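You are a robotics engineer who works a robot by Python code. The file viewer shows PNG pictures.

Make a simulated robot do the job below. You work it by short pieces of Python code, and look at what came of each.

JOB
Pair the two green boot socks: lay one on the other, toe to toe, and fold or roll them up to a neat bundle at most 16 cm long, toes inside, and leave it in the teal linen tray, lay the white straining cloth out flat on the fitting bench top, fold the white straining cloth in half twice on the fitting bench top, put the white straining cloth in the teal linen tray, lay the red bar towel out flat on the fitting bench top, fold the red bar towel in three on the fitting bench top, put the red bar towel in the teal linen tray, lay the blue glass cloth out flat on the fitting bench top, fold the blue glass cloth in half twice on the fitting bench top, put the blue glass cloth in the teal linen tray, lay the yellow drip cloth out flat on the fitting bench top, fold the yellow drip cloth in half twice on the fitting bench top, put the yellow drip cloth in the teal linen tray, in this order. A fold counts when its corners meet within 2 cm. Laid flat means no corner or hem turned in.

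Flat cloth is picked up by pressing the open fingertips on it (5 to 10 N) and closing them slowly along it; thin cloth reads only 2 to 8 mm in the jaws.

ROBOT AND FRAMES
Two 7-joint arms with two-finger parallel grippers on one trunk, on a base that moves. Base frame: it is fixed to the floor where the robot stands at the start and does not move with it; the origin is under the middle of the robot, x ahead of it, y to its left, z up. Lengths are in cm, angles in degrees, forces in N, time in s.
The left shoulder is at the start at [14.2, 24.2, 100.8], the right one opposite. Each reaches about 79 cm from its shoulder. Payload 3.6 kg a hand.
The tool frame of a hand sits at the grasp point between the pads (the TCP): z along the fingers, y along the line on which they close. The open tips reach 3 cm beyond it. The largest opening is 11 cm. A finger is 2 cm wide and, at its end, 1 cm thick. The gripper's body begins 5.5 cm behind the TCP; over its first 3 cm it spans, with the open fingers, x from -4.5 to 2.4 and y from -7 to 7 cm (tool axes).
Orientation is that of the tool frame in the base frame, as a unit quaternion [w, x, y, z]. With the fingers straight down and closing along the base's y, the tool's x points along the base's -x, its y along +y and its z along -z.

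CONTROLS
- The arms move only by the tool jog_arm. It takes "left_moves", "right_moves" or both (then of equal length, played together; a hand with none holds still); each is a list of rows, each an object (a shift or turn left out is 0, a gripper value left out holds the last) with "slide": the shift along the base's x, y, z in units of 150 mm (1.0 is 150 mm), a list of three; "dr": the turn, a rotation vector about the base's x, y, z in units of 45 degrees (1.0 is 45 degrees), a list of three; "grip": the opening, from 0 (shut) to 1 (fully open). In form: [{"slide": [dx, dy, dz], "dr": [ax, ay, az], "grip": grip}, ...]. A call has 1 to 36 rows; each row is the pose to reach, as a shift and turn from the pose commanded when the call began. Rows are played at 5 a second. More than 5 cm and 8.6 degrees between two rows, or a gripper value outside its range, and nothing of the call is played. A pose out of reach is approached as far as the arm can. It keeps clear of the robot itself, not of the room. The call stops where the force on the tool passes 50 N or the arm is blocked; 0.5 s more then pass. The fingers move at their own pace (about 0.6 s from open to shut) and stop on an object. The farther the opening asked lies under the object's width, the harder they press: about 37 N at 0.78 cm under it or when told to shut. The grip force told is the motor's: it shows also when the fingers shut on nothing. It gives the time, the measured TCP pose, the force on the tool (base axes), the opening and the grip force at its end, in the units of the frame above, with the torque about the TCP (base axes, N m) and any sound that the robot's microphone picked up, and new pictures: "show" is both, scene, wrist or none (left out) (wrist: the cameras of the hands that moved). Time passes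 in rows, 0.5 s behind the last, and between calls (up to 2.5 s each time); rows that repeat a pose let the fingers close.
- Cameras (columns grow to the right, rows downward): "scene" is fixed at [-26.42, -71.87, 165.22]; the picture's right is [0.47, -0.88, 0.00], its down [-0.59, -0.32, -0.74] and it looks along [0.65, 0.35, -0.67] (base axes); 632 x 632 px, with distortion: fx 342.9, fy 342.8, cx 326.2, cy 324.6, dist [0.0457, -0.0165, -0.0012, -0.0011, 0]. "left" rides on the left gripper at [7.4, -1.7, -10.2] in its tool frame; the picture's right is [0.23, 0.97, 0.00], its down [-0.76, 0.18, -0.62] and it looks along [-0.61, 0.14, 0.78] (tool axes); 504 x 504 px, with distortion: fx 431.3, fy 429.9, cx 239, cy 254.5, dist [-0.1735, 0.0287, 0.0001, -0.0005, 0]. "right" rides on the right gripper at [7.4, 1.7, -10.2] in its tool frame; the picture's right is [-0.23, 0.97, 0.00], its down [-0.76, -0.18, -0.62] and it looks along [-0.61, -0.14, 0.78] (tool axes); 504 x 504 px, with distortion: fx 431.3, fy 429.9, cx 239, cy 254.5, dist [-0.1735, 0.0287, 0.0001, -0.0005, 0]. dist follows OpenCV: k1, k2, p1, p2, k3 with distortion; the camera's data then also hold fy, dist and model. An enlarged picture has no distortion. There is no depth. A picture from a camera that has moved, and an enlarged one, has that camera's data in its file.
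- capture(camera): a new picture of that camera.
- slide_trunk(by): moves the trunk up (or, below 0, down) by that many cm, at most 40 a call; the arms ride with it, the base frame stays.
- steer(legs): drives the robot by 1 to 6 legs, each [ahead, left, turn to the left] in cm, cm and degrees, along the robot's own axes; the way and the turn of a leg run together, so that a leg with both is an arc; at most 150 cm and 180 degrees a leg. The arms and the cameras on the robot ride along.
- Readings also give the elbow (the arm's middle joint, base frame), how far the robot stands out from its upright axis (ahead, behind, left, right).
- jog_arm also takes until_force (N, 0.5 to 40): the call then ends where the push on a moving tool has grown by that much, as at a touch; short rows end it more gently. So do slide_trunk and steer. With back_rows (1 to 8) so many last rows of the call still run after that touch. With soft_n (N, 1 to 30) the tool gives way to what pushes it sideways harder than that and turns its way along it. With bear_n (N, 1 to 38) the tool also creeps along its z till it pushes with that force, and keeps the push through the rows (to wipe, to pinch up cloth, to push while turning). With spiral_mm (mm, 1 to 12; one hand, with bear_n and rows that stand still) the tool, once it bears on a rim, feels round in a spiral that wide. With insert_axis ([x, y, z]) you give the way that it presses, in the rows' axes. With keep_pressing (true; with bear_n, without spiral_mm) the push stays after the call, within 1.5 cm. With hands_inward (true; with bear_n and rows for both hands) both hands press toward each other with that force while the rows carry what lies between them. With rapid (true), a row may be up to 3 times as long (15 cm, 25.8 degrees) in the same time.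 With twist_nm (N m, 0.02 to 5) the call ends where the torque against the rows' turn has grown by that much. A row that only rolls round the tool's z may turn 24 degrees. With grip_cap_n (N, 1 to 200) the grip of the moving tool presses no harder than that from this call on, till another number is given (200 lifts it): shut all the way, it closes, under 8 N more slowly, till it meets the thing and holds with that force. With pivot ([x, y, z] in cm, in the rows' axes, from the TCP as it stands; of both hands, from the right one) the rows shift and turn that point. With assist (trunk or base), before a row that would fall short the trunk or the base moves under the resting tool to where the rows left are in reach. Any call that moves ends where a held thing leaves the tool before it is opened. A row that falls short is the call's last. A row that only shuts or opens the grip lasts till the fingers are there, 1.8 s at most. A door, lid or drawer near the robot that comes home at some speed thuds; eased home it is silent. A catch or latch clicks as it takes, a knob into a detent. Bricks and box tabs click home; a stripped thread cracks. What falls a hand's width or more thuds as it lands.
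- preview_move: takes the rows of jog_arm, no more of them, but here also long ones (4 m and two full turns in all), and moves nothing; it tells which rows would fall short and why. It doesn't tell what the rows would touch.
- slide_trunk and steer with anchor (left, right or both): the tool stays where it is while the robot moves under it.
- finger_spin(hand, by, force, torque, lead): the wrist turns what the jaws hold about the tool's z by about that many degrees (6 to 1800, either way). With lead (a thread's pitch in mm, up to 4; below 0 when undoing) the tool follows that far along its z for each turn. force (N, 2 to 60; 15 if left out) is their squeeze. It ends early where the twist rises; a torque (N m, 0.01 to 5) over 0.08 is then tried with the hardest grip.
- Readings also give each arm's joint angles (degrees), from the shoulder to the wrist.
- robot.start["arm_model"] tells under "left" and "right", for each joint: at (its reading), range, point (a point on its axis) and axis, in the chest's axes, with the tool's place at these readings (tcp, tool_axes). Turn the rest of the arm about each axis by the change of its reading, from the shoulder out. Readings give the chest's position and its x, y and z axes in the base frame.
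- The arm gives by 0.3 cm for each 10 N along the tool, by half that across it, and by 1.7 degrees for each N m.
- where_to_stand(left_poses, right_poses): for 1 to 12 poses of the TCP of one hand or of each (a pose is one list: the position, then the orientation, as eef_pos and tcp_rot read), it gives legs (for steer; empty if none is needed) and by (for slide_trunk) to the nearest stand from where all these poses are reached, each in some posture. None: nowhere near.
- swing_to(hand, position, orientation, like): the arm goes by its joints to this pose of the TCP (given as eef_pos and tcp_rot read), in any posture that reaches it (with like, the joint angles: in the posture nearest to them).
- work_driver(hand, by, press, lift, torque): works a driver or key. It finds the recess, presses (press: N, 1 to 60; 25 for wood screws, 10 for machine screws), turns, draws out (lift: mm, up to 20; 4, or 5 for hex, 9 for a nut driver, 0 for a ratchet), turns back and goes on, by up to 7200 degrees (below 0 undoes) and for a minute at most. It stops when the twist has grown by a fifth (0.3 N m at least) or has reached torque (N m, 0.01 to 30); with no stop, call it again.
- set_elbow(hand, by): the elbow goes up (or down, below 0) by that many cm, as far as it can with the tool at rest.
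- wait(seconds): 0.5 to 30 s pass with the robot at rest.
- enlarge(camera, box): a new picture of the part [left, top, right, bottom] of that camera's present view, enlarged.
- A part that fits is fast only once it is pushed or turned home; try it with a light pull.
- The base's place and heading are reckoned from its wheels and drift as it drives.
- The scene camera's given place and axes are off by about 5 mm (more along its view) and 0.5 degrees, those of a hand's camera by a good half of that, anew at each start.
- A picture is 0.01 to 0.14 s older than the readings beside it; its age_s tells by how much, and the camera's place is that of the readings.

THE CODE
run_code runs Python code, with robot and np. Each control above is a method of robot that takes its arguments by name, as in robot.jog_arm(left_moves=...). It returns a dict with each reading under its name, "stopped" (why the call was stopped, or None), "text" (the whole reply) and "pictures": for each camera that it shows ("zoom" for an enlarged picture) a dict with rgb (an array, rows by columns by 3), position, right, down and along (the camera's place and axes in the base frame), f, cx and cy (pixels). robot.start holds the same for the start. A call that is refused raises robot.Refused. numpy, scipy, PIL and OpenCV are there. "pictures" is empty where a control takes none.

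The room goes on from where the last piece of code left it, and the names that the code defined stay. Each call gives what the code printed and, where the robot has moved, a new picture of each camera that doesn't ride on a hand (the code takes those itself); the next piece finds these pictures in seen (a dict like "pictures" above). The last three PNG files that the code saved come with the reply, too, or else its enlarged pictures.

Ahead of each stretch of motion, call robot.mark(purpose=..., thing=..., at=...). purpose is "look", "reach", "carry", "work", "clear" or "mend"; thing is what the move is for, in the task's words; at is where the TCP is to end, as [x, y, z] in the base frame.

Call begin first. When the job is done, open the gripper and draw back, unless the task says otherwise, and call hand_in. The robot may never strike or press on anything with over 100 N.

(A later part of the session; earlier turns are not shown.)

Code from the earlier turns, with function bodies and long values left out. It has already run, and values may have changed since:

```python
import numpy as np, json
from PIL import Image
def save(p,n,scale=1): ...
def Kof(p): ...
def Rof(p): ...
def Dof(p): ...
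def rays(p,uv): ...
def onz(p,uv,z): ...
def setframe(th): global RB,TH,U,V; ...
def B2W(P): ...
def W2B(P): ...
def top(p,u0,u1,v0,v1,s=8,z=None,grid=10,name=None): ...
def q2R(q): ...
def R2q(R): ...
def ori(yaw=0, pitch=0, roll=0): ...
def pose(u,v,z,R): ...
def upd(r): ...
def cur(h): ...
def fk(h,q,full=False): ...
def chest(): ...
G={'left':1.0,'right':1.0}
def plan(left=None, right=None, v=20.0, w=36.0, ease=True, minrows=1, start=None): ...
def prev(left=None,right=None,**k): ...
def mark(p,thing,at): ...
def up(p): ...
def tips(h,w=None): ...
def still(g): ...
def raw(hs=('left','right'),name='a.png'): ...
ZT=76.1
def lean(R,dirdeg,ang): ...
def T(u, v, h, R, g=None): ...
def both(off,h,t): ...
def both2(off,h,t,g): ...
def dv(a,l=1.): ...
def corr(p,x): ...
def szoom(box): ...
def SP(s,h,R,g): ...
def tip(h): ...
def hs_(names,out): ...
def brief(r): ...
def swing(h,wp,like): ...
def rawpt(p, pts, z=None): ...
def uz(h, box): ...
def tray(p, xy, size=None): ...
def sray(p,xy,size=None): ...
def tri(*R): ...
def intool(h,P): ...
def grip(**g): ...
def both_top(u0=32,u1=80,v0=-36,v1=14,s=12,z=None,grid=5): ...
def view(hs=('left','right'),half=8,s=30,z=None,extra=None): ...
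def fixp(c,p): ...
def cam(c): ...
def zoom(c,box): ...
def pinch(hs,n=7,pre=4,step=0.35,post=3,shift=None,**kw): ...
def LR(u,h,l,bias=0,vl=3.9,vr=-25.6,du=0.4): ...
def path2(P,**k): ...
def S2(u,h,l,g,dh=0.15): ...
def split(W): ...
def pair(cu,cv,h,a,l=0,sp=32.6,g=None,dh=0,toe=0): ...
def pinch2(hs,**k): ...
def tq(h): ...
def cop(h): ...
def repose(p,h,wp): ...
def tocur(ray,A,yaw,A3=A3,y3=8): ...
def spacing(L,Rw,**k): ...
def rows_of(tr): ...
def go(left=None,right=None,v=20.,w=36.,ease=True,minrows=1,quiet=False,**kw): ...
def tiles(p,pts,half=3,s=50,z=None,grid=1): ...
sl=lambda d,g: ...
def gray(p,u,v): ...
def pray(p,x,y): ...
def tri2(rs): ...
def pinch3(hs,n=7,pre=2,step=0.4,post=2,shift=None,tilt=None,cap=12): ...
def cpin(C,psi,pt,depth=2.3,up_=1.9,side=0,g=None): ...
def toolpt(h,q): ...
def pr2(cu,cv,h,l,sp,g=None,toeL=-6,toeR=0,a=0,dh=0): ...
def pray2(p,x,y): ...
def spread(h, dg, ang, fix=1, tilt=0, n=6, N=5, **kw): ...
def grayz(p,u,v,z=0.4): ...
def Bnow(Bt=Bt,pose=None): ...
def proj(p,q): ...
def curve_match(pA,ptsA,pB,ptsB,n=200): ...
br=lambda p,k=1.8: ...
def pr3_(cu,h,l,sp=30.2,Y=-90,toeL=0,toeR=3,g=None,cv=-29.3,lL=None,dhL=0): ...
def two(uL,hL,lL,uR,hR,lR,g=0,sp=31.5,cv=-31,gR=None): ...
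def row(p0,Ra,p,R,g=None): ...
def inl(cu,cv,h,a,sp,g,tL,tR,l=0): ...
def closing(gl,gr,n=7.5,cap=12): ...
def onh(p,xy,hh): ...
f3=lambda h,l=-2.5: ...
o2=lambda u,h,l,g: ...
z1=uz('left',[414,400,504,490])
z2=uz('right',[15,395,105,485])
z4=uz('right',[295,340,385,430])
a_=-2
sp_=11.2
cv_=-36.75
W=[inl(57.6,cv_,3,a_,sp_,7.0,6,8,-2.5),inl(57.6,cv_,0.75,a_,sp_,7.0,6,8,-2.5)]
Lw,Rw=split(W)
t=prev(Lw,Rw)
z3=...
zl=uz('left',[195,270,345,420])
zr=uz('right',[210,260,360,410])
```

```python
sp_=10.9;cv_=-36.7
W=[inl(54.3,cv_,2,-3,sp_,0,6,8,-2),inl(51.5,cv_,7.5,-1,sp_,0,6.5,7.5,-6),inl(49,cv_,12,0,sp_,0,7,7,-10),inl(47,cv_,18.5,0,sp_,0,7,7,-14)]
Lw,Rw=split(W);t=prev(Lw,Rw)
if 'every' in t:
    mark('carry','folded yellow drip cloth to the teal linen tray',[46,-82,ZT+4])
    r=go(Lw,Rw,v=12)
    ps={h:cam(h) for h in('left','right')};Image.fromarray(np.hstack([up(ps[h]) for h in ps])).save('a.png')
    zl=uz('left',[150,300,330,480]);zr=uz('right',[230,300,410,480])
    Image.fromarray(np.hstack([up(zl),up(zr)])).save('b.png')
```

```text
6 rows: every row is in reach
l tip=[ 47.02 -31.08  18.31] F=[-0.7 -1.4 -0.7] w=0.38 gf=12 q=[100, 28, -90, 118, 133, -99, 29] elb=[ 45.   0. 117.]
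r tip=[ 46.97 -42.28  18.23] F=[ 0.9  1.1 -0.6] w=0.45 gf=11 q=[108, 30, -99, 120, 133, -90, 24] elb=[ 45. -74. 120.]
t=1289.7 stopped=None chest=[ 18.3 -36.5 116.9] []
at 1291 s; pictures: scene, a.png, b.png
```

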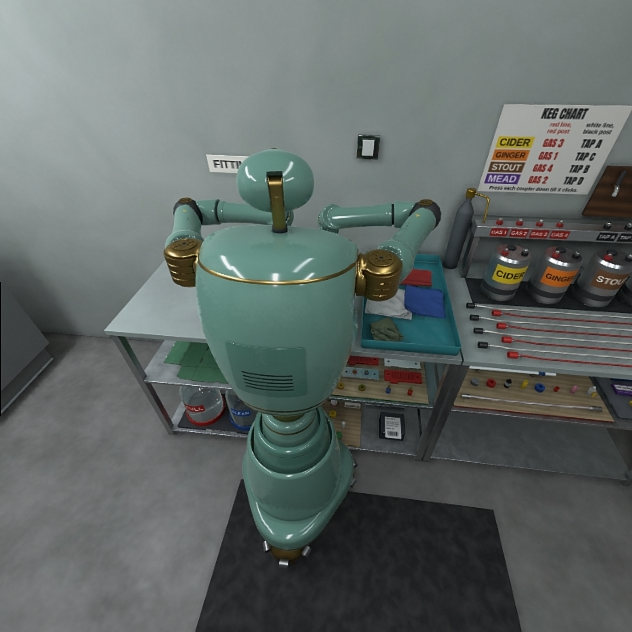

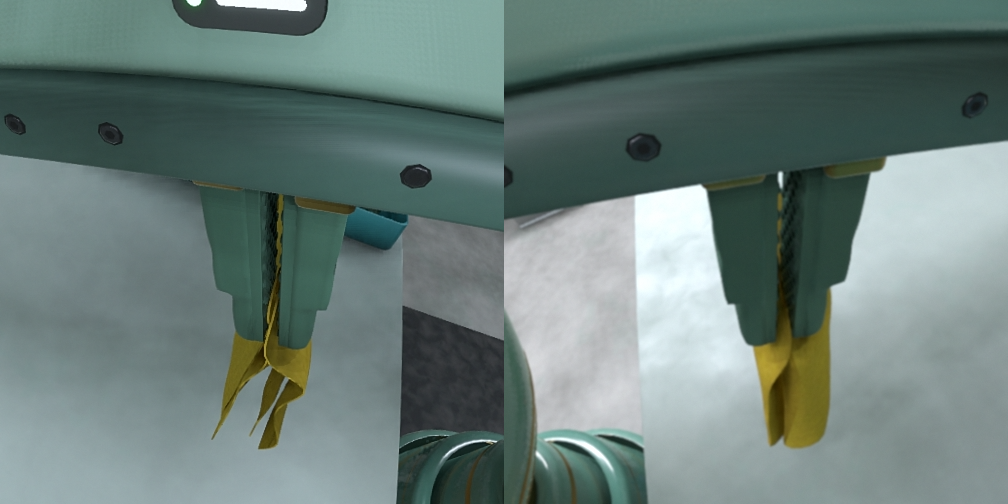

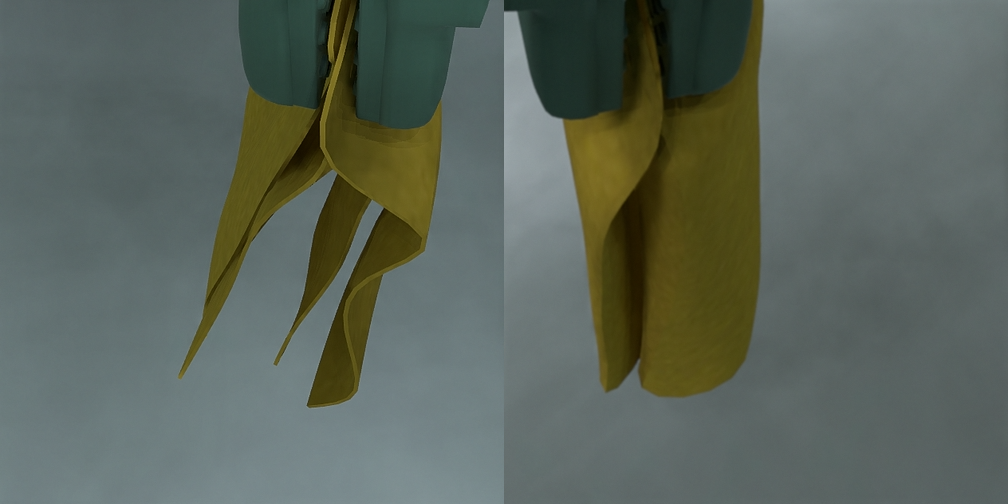

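```python
r=upd(robot.steer(legs=[[0,-45,0]]));brief(r)
print({k:r[k] for k in r if 'base' in k})
ps=both_top(28,64,-98,-62,s=13,z=ZT+0.3)
```

```text
l tip=[ 47.13 -73.61  18.15] F=[ 0.8 -6.4  0. ] w=0.38 gf=13 q=[99, 29, -90, 119, 132, -99, 29] elb=[ 45. -42. 117.]
r tip=[ 47.24 -84.9   18.1 ] F=[0.4 6.2 0.7] w=0.45 gf=11 q=[107, 31, -99, 120, 132, -89, 24] elb=[  45. -116.  120.]
t=1295.9 stopped=stopped in leg 1: the robot was blocked (base on something outside, ahead, 0.26 m up); the commanded pose is now the measured one chest=[ 18.8 -79.1 116.9] ['stopped in leg 1: the robot was blocked (base on something outside, ahead, 0.26 m up); the commanded pose is now the measured one']
{}
at 1296 s; pictures: scene, t2.png, a.png, b.png
```

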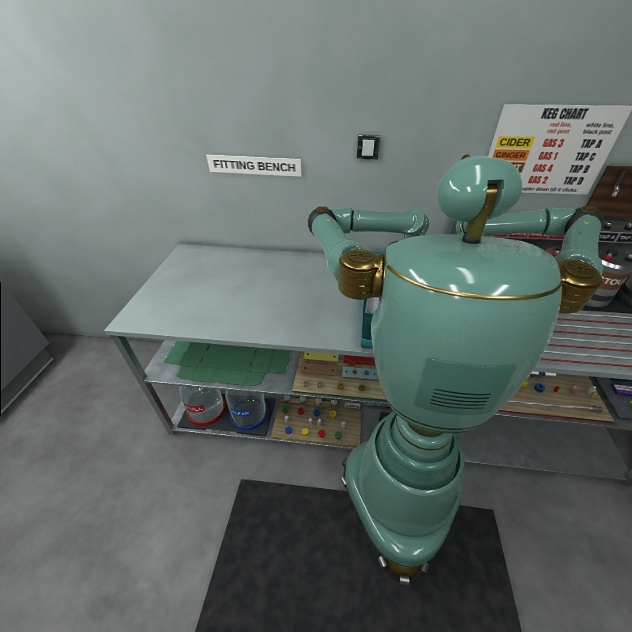

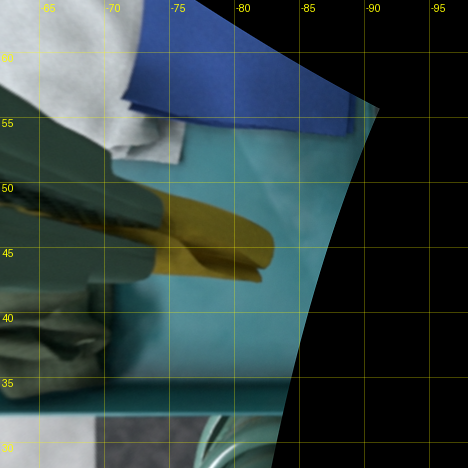

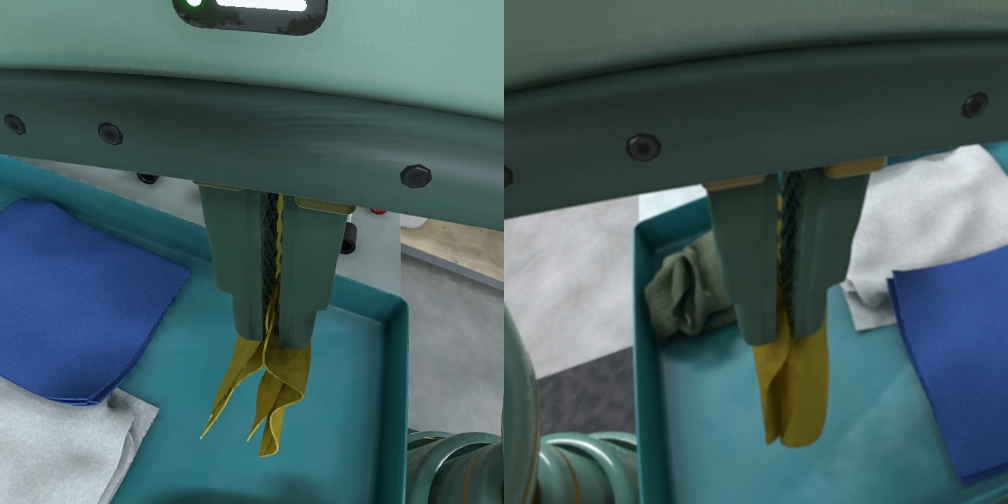

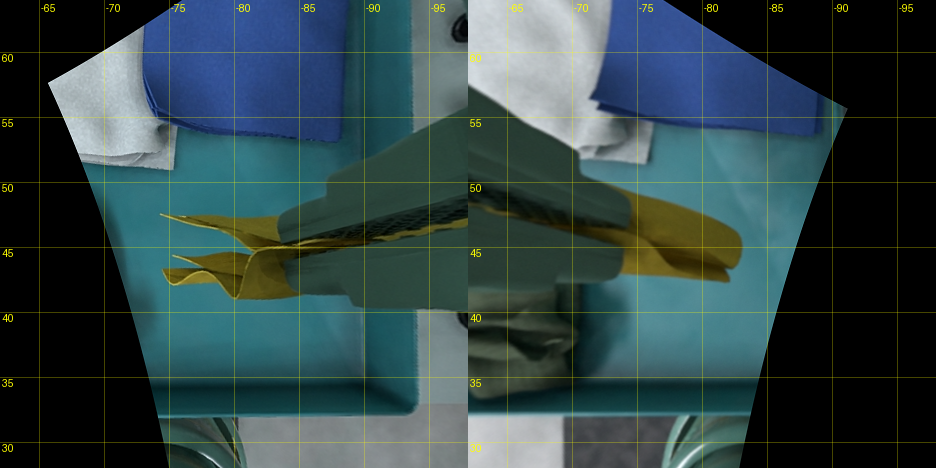

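```python
print(r['text'])
top(ps['left'],28,60,-96,-66,s=16,z=ZT+4.4,grid=2,name='/tmp/t1.png');top(ps['left'],28,60,-96,-66,s=16,z=ZT+0.3,grid=2,name='/tmp/t2.png');hs_(['/tmp/t1.png','/tmp/t2.png'],'b.png')
z=szoom([330,350,530,550]);Image.fromarray(z['rgb']).save('a.png')
```

```text
time: 1295.9
left_eef_pos: [71.79, -49.95, 97.13]
left_tcp_rot: [-0.013, 0.546, 0.826, -0.139]
left_contact_force: [3.1, -5.6, 0.0]
left_torque: [-0.13, -0.05, 0.03]
left_gripper_width: 0.38
left_grasp_force: 12.8
left_joint angles: [99.3, 29.1, -90.2, 118.6, 132.5, -99.0, 29.2]
left_elbow: [57.39, -21.99, 116.54]
right_eef_pos: [76.43, -61.14, 97.08]
right_tcp_rot: [0.063, 0.816, -0.56, -0.126]
right_contact_force: [-1.9, 5.9, 0.7]
right_torque: [0.16, 0.01, -0.05]
right_gripper_width: 0.45
right_grasp_force: 10.7
right_joint angles: [107.1, 31.1, -99.0, 120.1, 132.3, -89.1, 23.6]
right_elbow: [85.64, -90.87, 119.97]
trunk travel left (down, up): [-28.3, 48.0]
robot x, y, heading: [38.58, -70.38, 22.9]
stands out: [49.5, 29.1, 42.5, 44.1]
chest position: [47.08, -66.28, 116.94]
chest axes: [[0.9034, 0.3817, -0.1952], [-0.3891, 0.9212, 0.0002], [0.1799, 0.0757, 0.9808]]
stops so far: 3, the hardest at 82 N
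stopped in leg 1: the robot was blocked (base on something outside, ahead, 0.26 m up); the commanded pose is now the measured one
at 1298 s; pictures: t2.png, b.png, a.png
```

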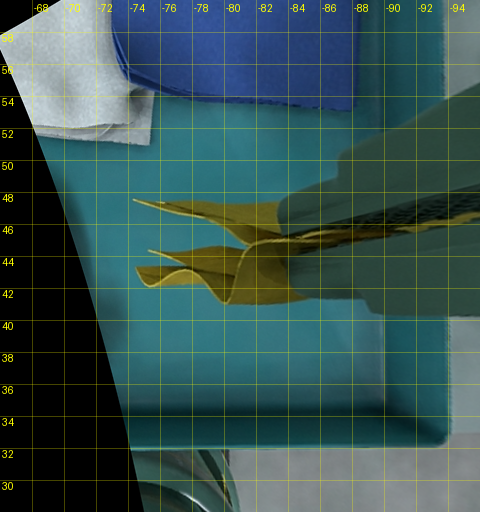

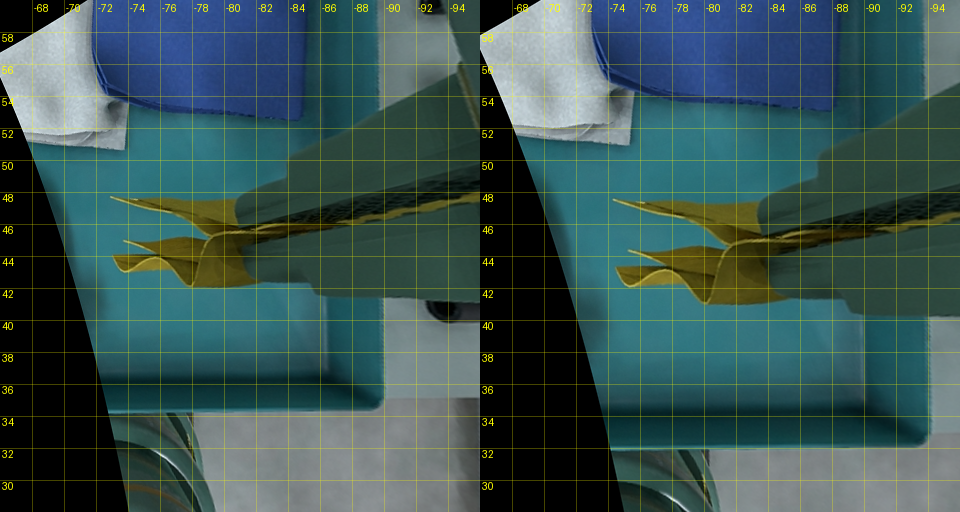

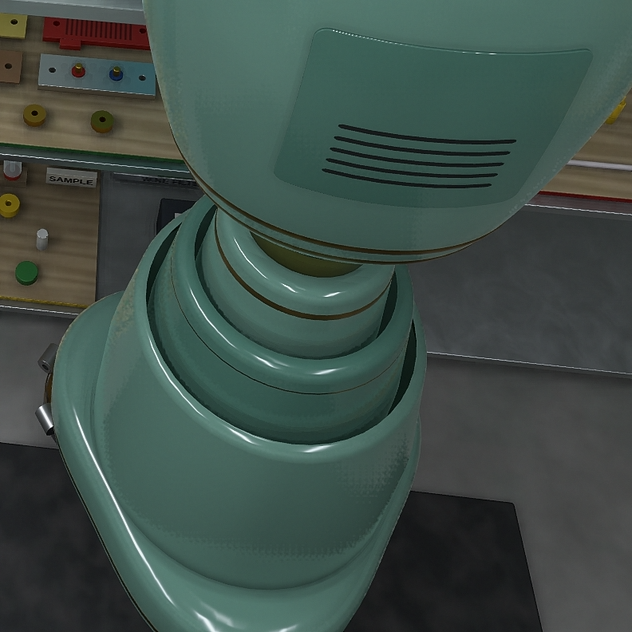

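```python
sp_=10.55;cv_=-80.4
for l in(-25,-29,-33):
    P=[(44.5,15,l+6),(41,11.8,l),(37.8,10.8,l),(38.8,9.2,l),(41.5,6.8,l),(44.8,3.8,-22),(47.3,1.5,-16)]
    W=[inl(u,cv_,h,0,sp_,0,7,7,l_) for u,h,l_ in P]
    Lw,Rw=split(W);t=prev(Lw,Rw,v=9)
    if 'every' in t:break
if 'every' in t:
    mark('carry','folded yellow drip cloth into the teal linen tray',[47.3,cv_,ZT+4.4])
    r=go(Lw[:3],Rw[:3],v=9)
    ps=both_top(28,60,-96,-66,s=15,z=ZT+1.5,grid=2)
```

```text
15 rows: every row is in reach
l tip=[ 37.79 -74.95  10.91] F=[ 0.3  0.1 -0.4] w=0.38 gf=12 q=[87, 26, -97, 124, 123, -91, 34] elb=[ 45. -43. 110.]
r tip=[ 37.6  -85.88  10.9 ] F=[-0.3  0.7  0.3] w=0.46 gf=11 q=[95, 31, -105, 128, 123, -82, 28] elb=[  46. -117.  114.]
t=1300.7 stopped=None chest=[ 18.8 -79.1 116.9] []
at 1301 s; pictures: scene, t2.png, a.png, b.png
```

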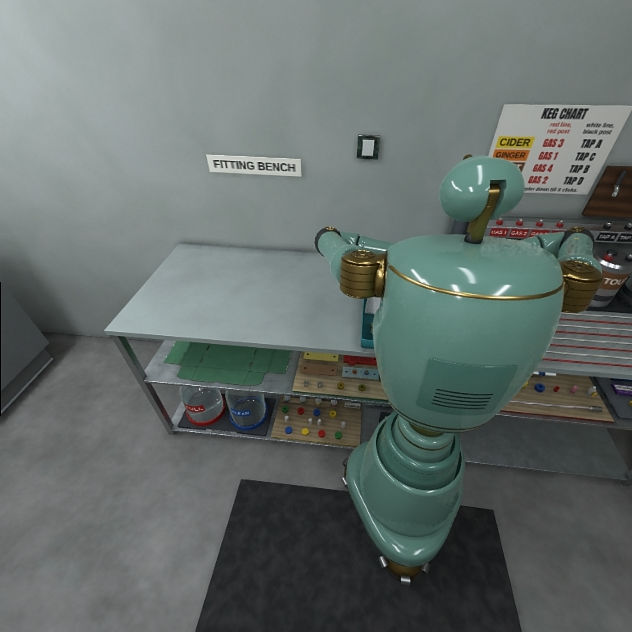

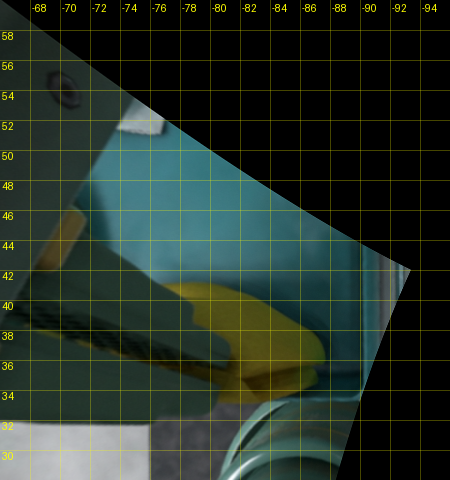

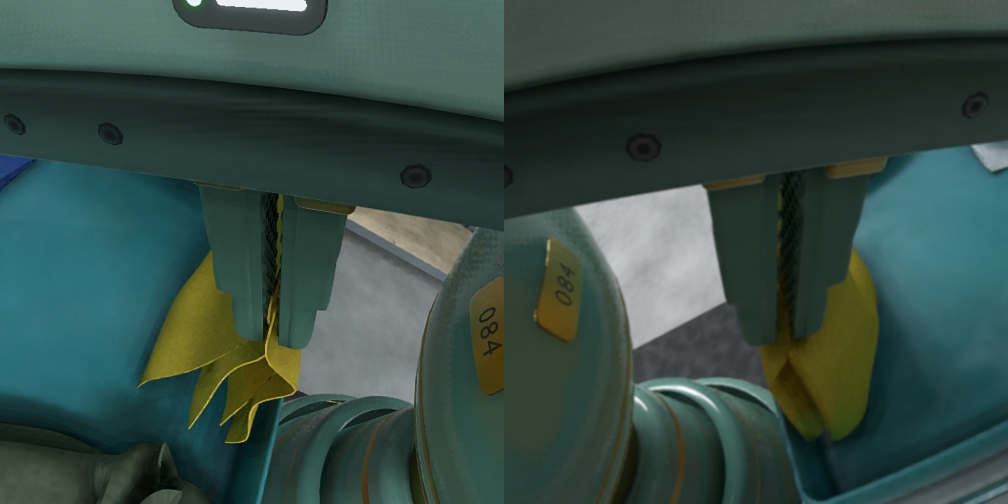

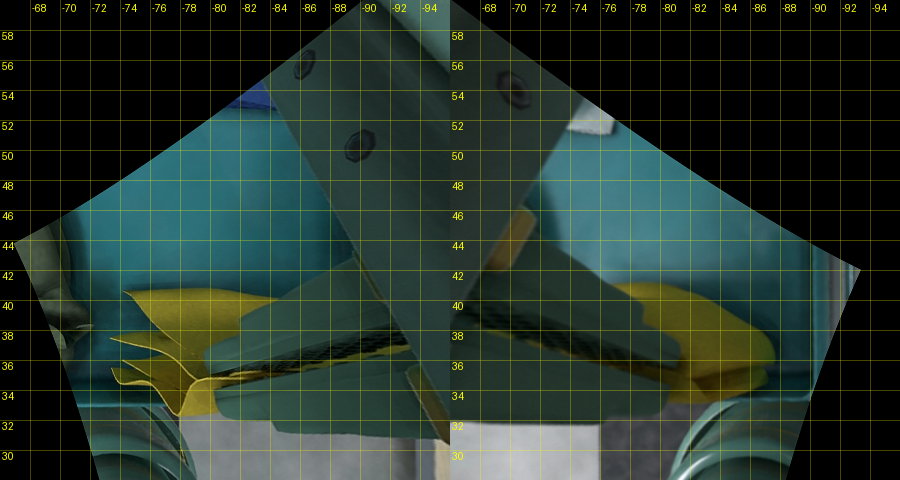

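```python
sp_=10.8
for l in(-42,-38,-34):
    W=[inl(38.6,cv_,9.9,0,sp_,0,7,7,l)]
    Lw,Rw=split(W);t=prev(Lw,Rw)
    if 'every' in t:break
if 'every' in t:
    r=go(Lw,Rw,v=6,w=22)
    ps=both_top(28,52,-94,-68,s=17,z=ZT+1.5,grid=2)
    zl=uz('left',[80,260,320,500]);zr=uz('right',[230,230,470,470])
    Image.fromarray(np.hstack([up(zl),up(zr)])).save('c.png')
```

```text
4 rows: every row is in reach
l tip=[ 38.58 -75.05   9.85] F=[0.4 0.4 0.2] w=0.38 gf=13 q=[83, 24, -96, 109, 142, -96, 21] elb=[ 45. -44. 108.]
r tip=[ 38.67 -85.69   9.85] F=[0.4 0.2 0.3] w=0.46 gf=10 q=[90, 30, -105, 113, 142, -88, 13] elb=[  46. -116.  111.]
t=1302.7 stopped=None chest=[ 18.8 -79.1 116.9] []
at 1303 s; pictures: scene, a.png, b.png, c.png
```

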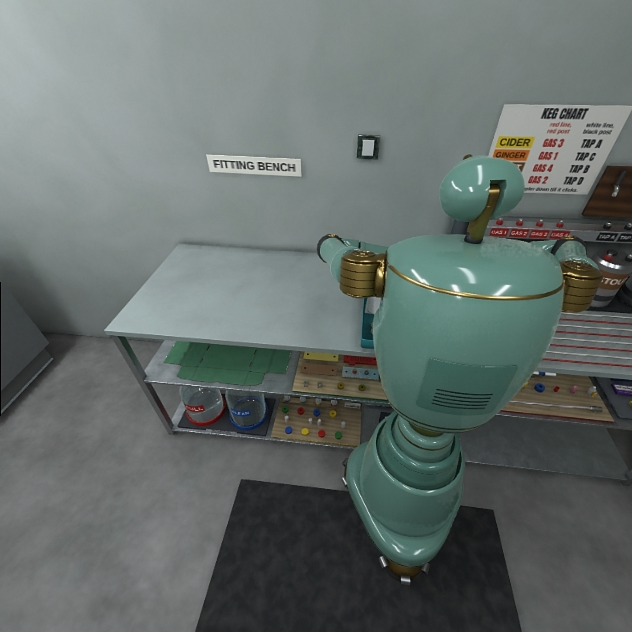

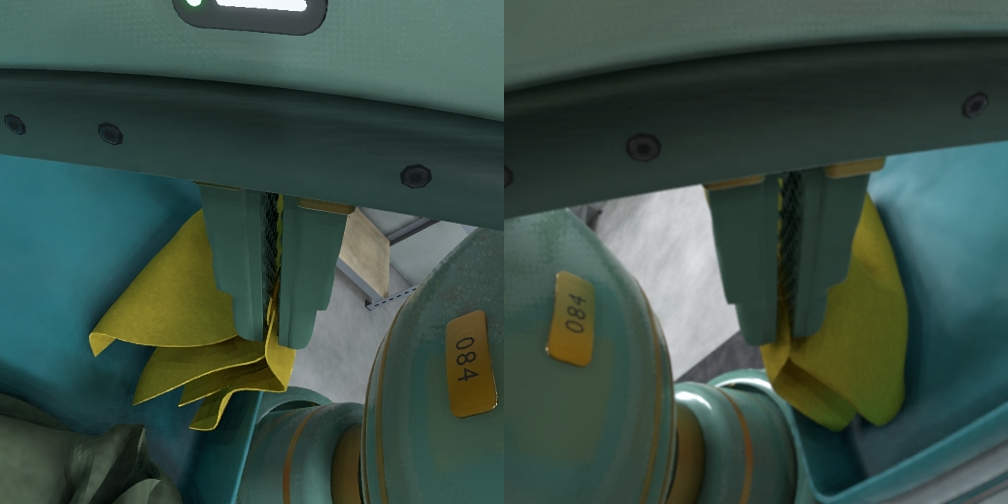

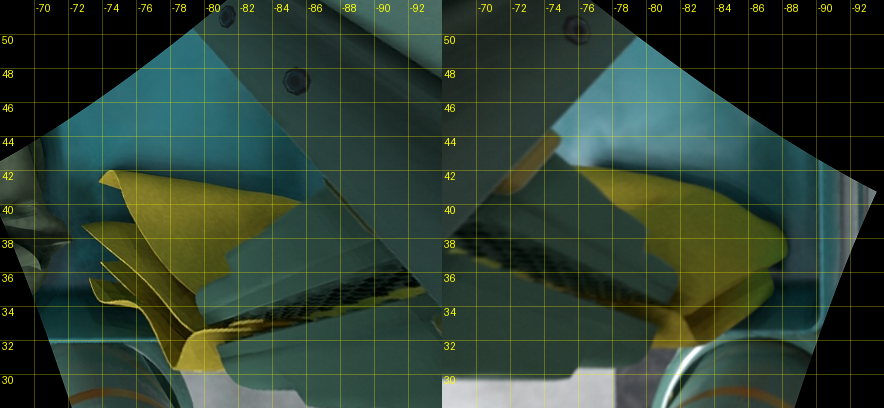

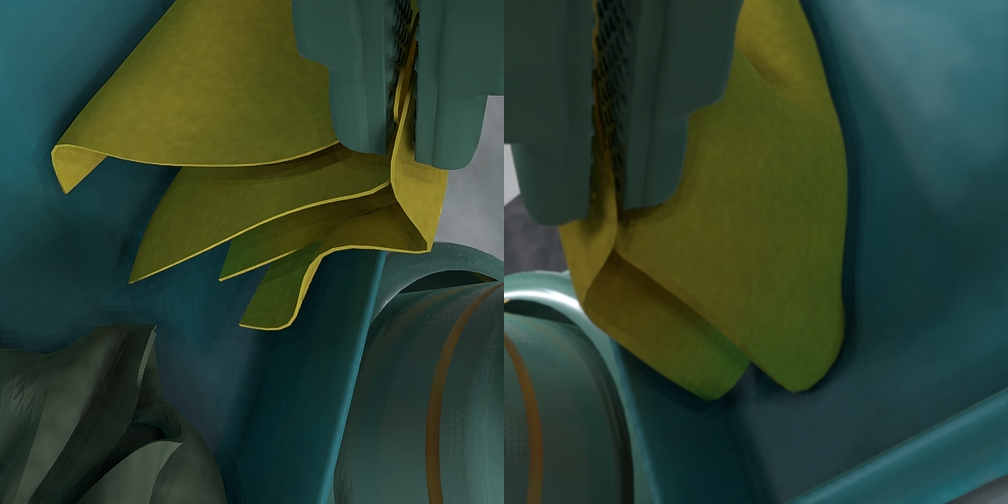

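```python
P=[(41.5,9.0,-41),(45,7.2,-36),(48,4.4,-29),(49.6,1.8,-22)]
W=[inl(u,cv_,h,0,sp_,0,7,7,l_) for u,h,l_ in P]
Lw,Rw=split(W);t=prev(Lw,Rw,v=8)
if 'every' in t:
    r=go(Lw,Rw,v=8,w=22)
    ps=both_top(34,58,-94,-68,s=17,z=ZT+0.6,grid=2)
    zl=uz('left',[264,264,504,504]);zr=uz('right',[60,240,320,500])
    Image.fromarray(np.hstack([up(zl),up(zr)])).save('c.png')
```

```text
10 rows: every row is in reach
l tip=[ 49.52 -75.     1.73] F=[-0.1  0.   0.8] w=0.38 gf=12 q=[79, 21, -95, 94, 119, -94, 10] elb=[ 45. -46. 106.]
r tip=[ 49.65 -85.81   1.75] F=[-0.8 -0.   0.1] w=0.46 gf=10 q=[85, 27, -104, 99, 121, -85, 6] elb=[  45. -114.  109.]
t=1306.1 stopped=None chest=[ 18.8 -79.1 116.9] []
at 1306 s; pictures: scene, a.png, b.png, c.png
```

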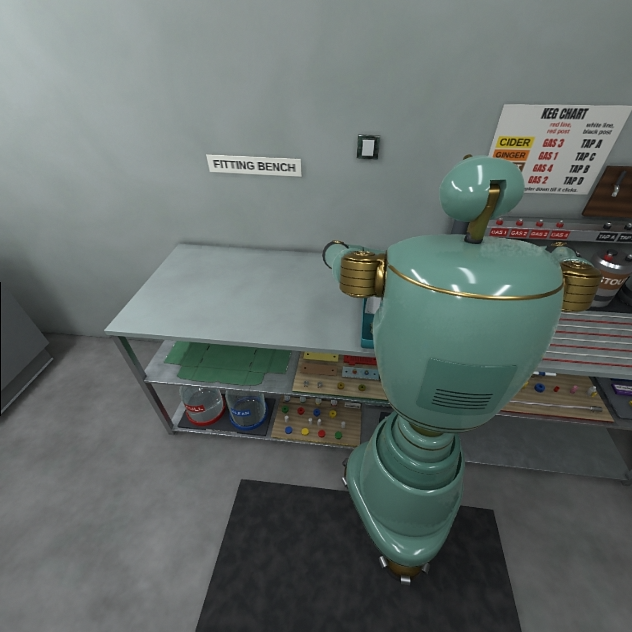

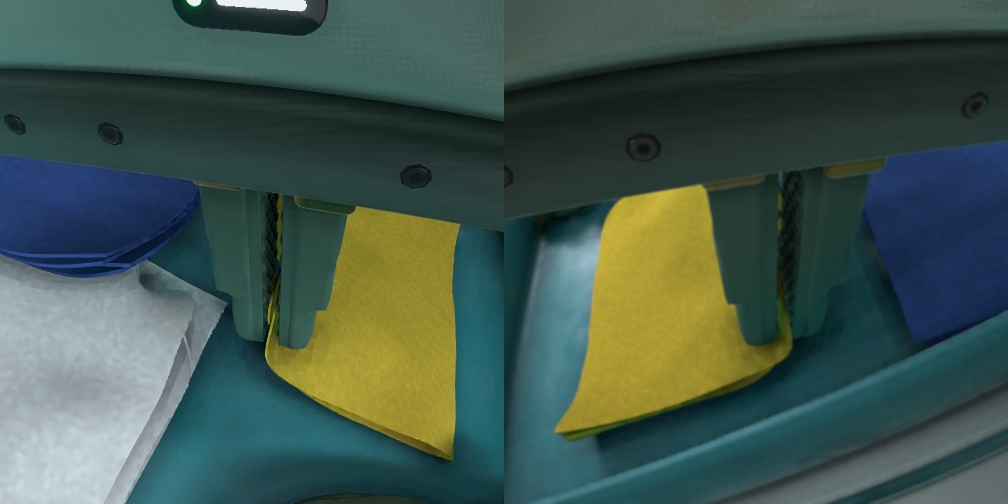

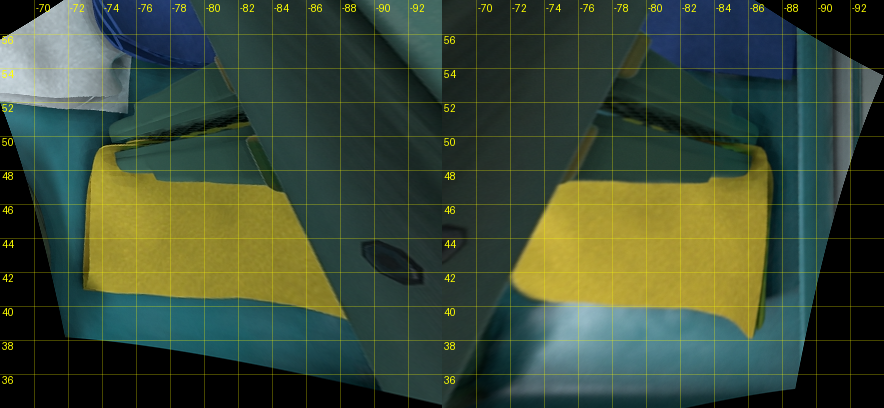

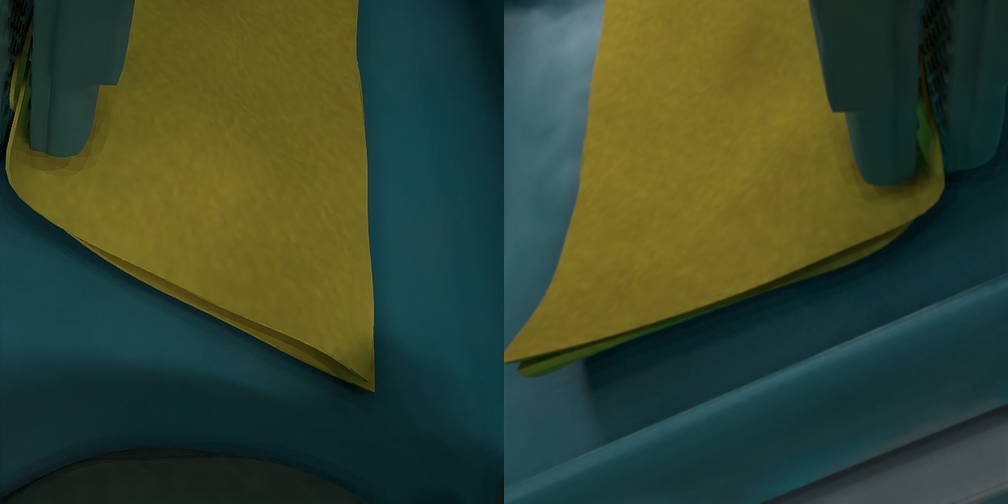

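```python
z1=uz('left',[385,400,475,490]);z2=uz('right',[35,385,135,485]);z3=uz('left',[250,320,380,450]);z4=uz('right',[180,310,310,440])
def br2(p,k=1.5): return np.clip(up(p).astype(float)*k,0,255).astype('u1')
Image.fromarray(np.vstack([np.hstack([br2(z1),br2(z2)]),np.hstack([br2(z3),br2(z4)])])).save('a.png')
```

```text
at 1306 s; pictures: a.png
```

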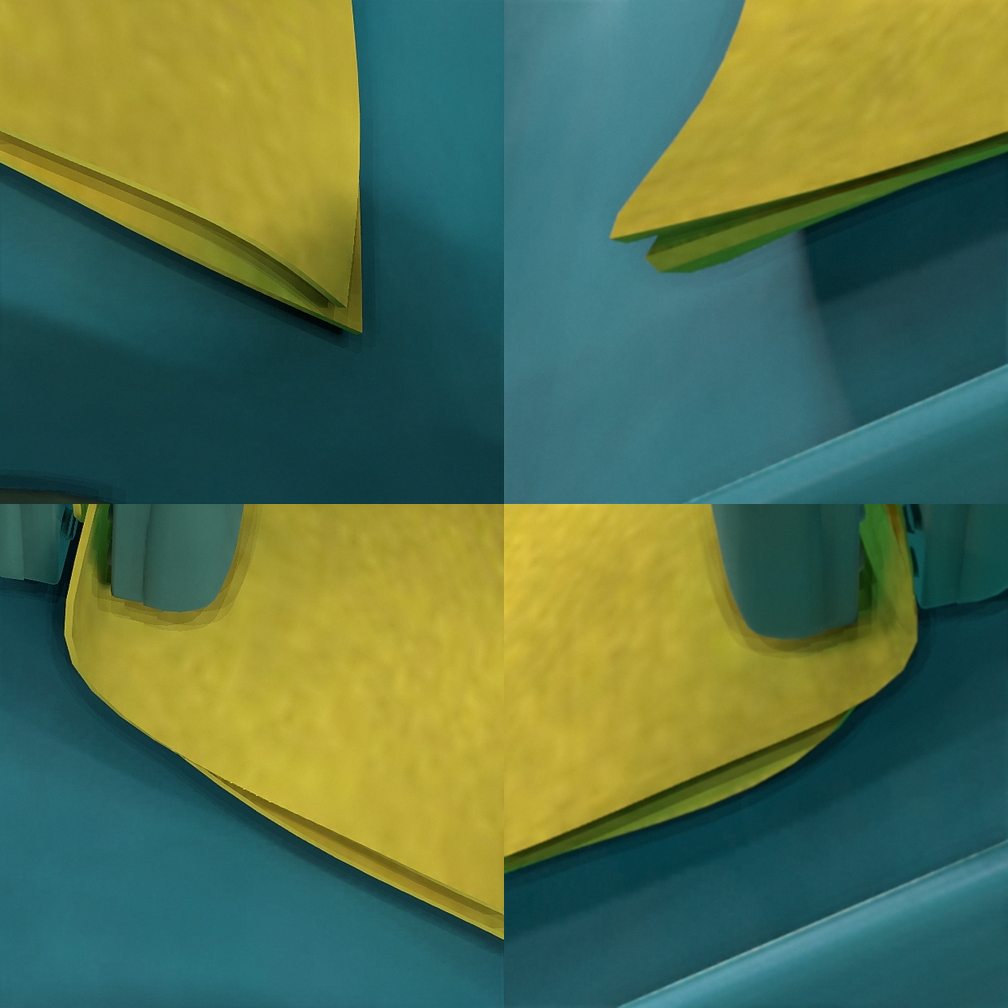

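```python
cv_=-81.6
W=[inl(49.8,cv_,1.3,0,sp_,0,7,7,-20)]
Lw,Rw=split(W);t=prev(Lw,Rw)
if 'every' in t:
    r=go(Lw,Rw,v=3,minrows=4)
    ps=both_top(34,58,-94,-68,s=17,z=ZT+0.6,grid=2)
    z1=uz('left',[385,380,504,499]);z2=uz('right',[15,350,165,500])
    Image.fromarray(np.hstack([br2(z1),br2(z2)])).save('c.png')
```

```text
2 rows: every row is in reach
l tip=[ 49.95 -76.14   1.51] F=[-0.2  0.1 -0.9] w=0.38 gf=12 q=[78, 19, -95, 93, 117, -93, 10] elb=[ 45. -47. 105.]
r tip=[ 49.66 -86.94   1.23] F=[-0.  -0.3 -1. ] w=0.46 gf=11 q=[85, 29, -104, 101, 117, -84, 6] elb=[  45. -116.  109.]
t=1307.5 stopped=None chest=[ 18.8 -79.  116.9] []
at 1308 s; pictures: scene, a.png, b.png, c.png
```

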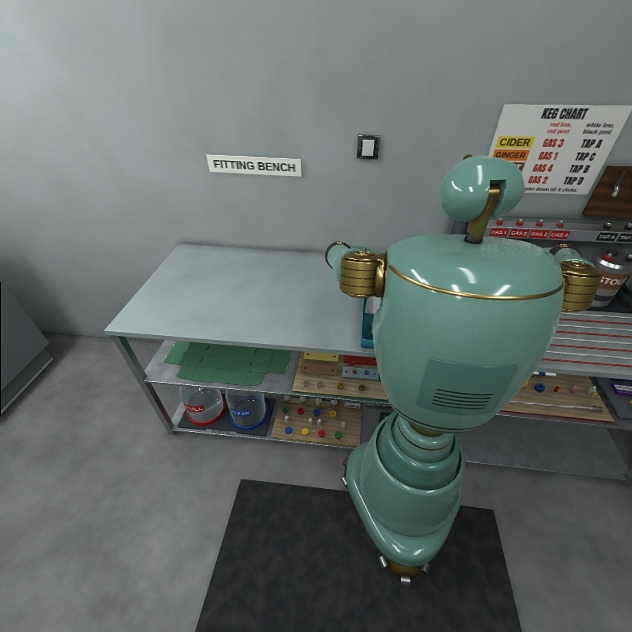

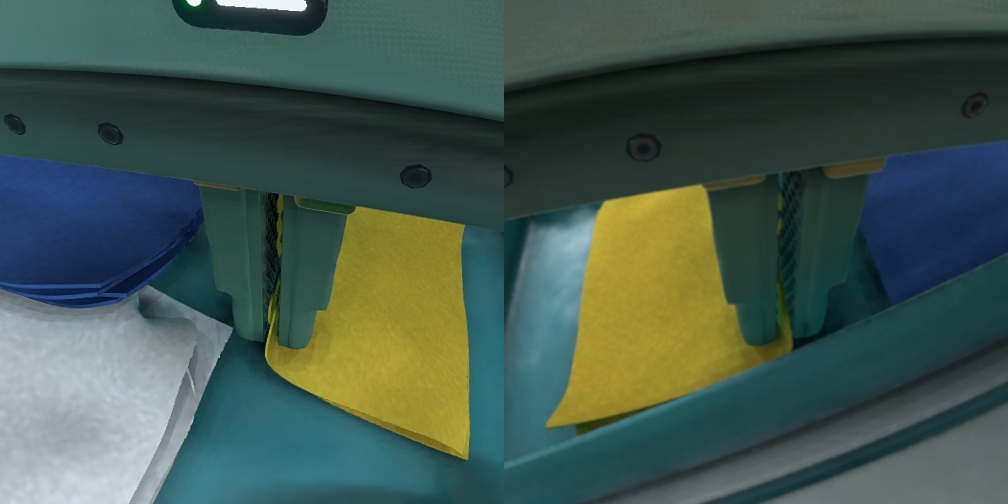

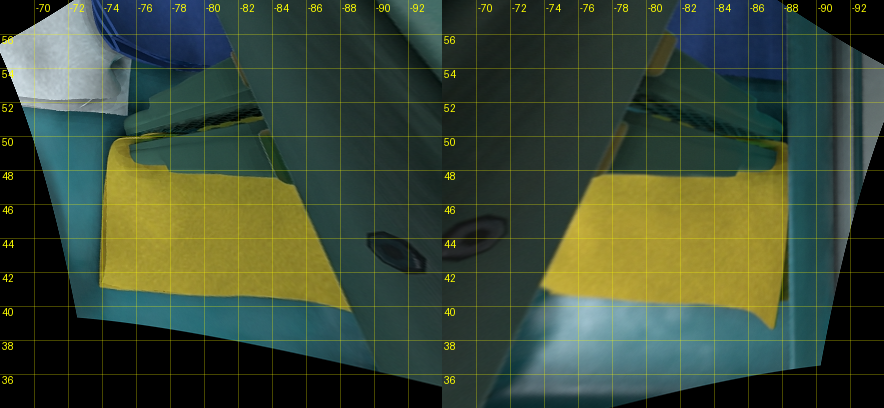

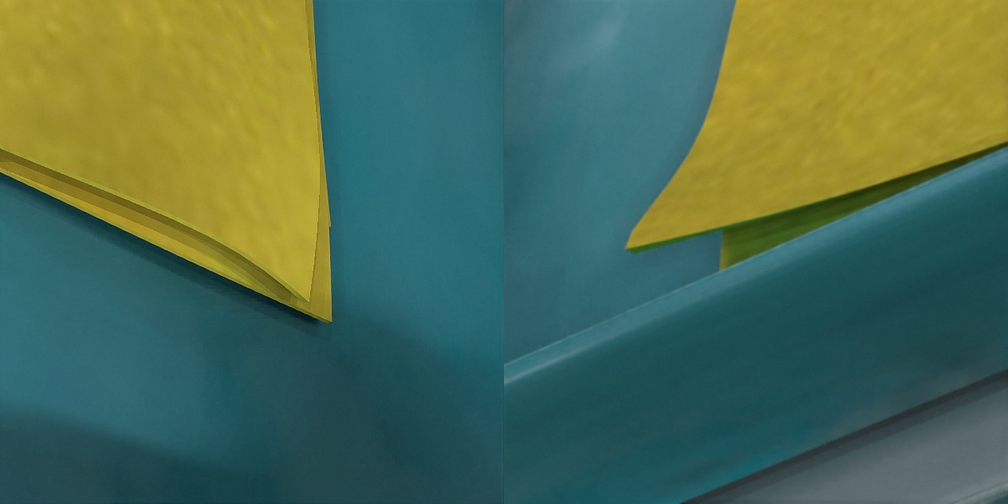

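```python
mark('clear','yellow drip cloth in the teal linen tray',[50,-81,ZT+15])
W=[inl(51.3,cv_,2.0,0,sp_,3.4,7,7,-11),inl(53.4,cv_,2.9,0,sp_,6.5,7,7,-2),inl(55.5,cv_,4.2,0,sp_,7,7,7,0)]
Lw,Rw=split(W);t=prev(Lw,Rw,v=5,w=20)
if 'every' in t:
    r=go(Lw,Rw,v=5,w=20,minrows=8,quiet=True)
    W=[inl(54.5,cv_+0.5,8,0,sp_+1,7,7,6,-1),inl(49,cv_+1.5,11,0,sp_+3,7.5,7,4,-3)]
    r=go(*split(W),v=12)
    ps=both_top(34,62,-94,-66,s=17,z=ZT+0.6,grid=2)
```

```text
8 rows: every row is in reach
l tip=[ 49.33 -73.1   11.18] F=[-0.2 -0.9 -0.1] w=7.47 gf=0 q=[92, 29, -95, 121, 110, -94, 30] elb=[ 45. -42. 113.]
r tip=[ 49.03 -86.95  10.58] F=[ 0.1 -0.5  0.8] w=7.51 gf=0 q=[100, 31, -105, 124, 109, -87, 29] elb=[  46. -117.  116.]
t=1312.6 stopped=None chest=[ 18.7 -79.2 117.1] []
at 1313 s; pictures: scene, t2.png, a.png, b.png
```

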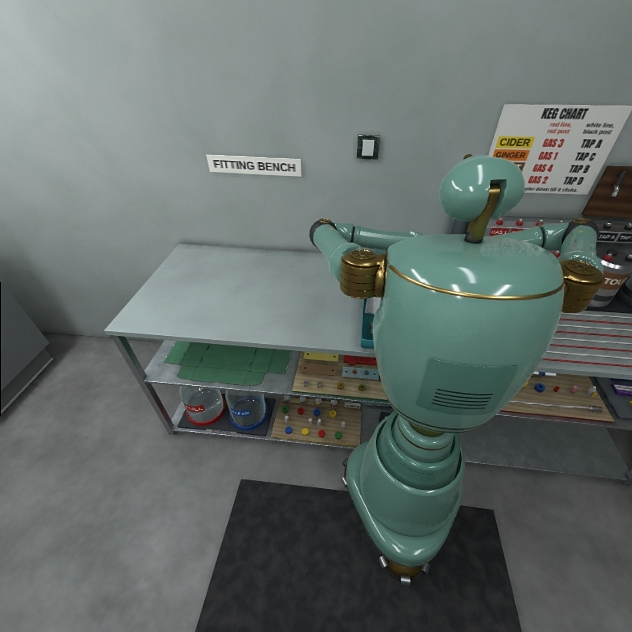

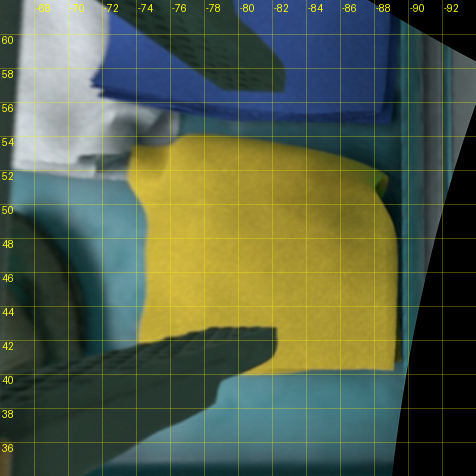

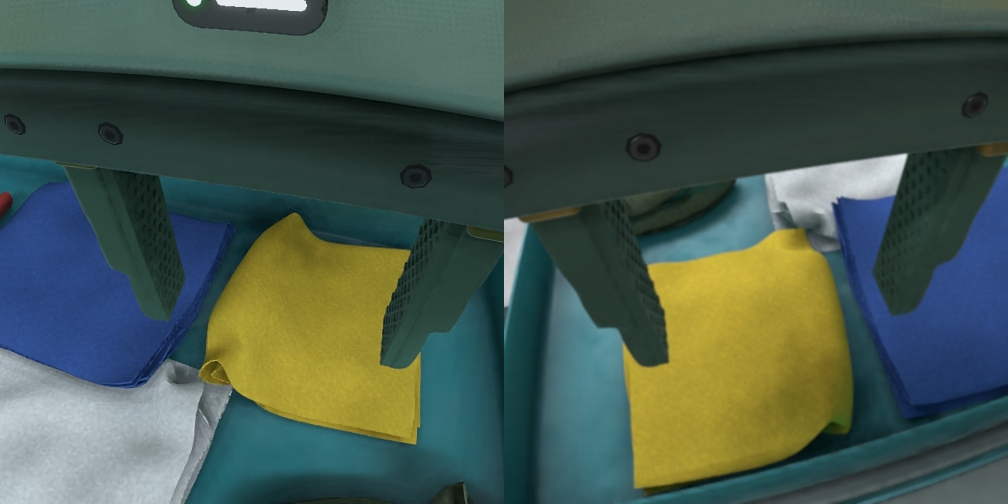

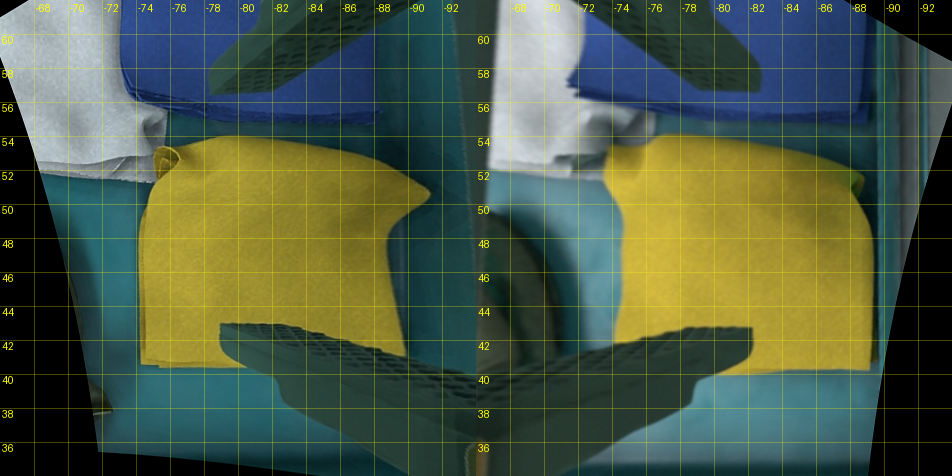

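```python
z1=uz('left',[175,325,275,425]);z2=uz('right',[270,365,380,475]);z3=uz('left',[355,385,445,475]);z4=uz('right',[95,430,195,504]);z5=uz('left',[80,320,180,420]);z6=uz('right',[360,350,470,460])
def fit(a): return np.array(Image.fromarray(a).resize((504,504)))
Image.fromarray(np.vstack([np.hstack([fit(br2(z1)),fit(br2(z2))]),np.hstack([fit(br2(z3)),fit(br2(z4))])])).save('a.png')
z7=uz('left',[170,180,330,340])
Image.fromarray(np.hstack([br2(z5,2),br2(z6,2),br2(z7,1.6)])).save('b.png')
```

```text
at 1313 s; pictures: a.png, b.png
```

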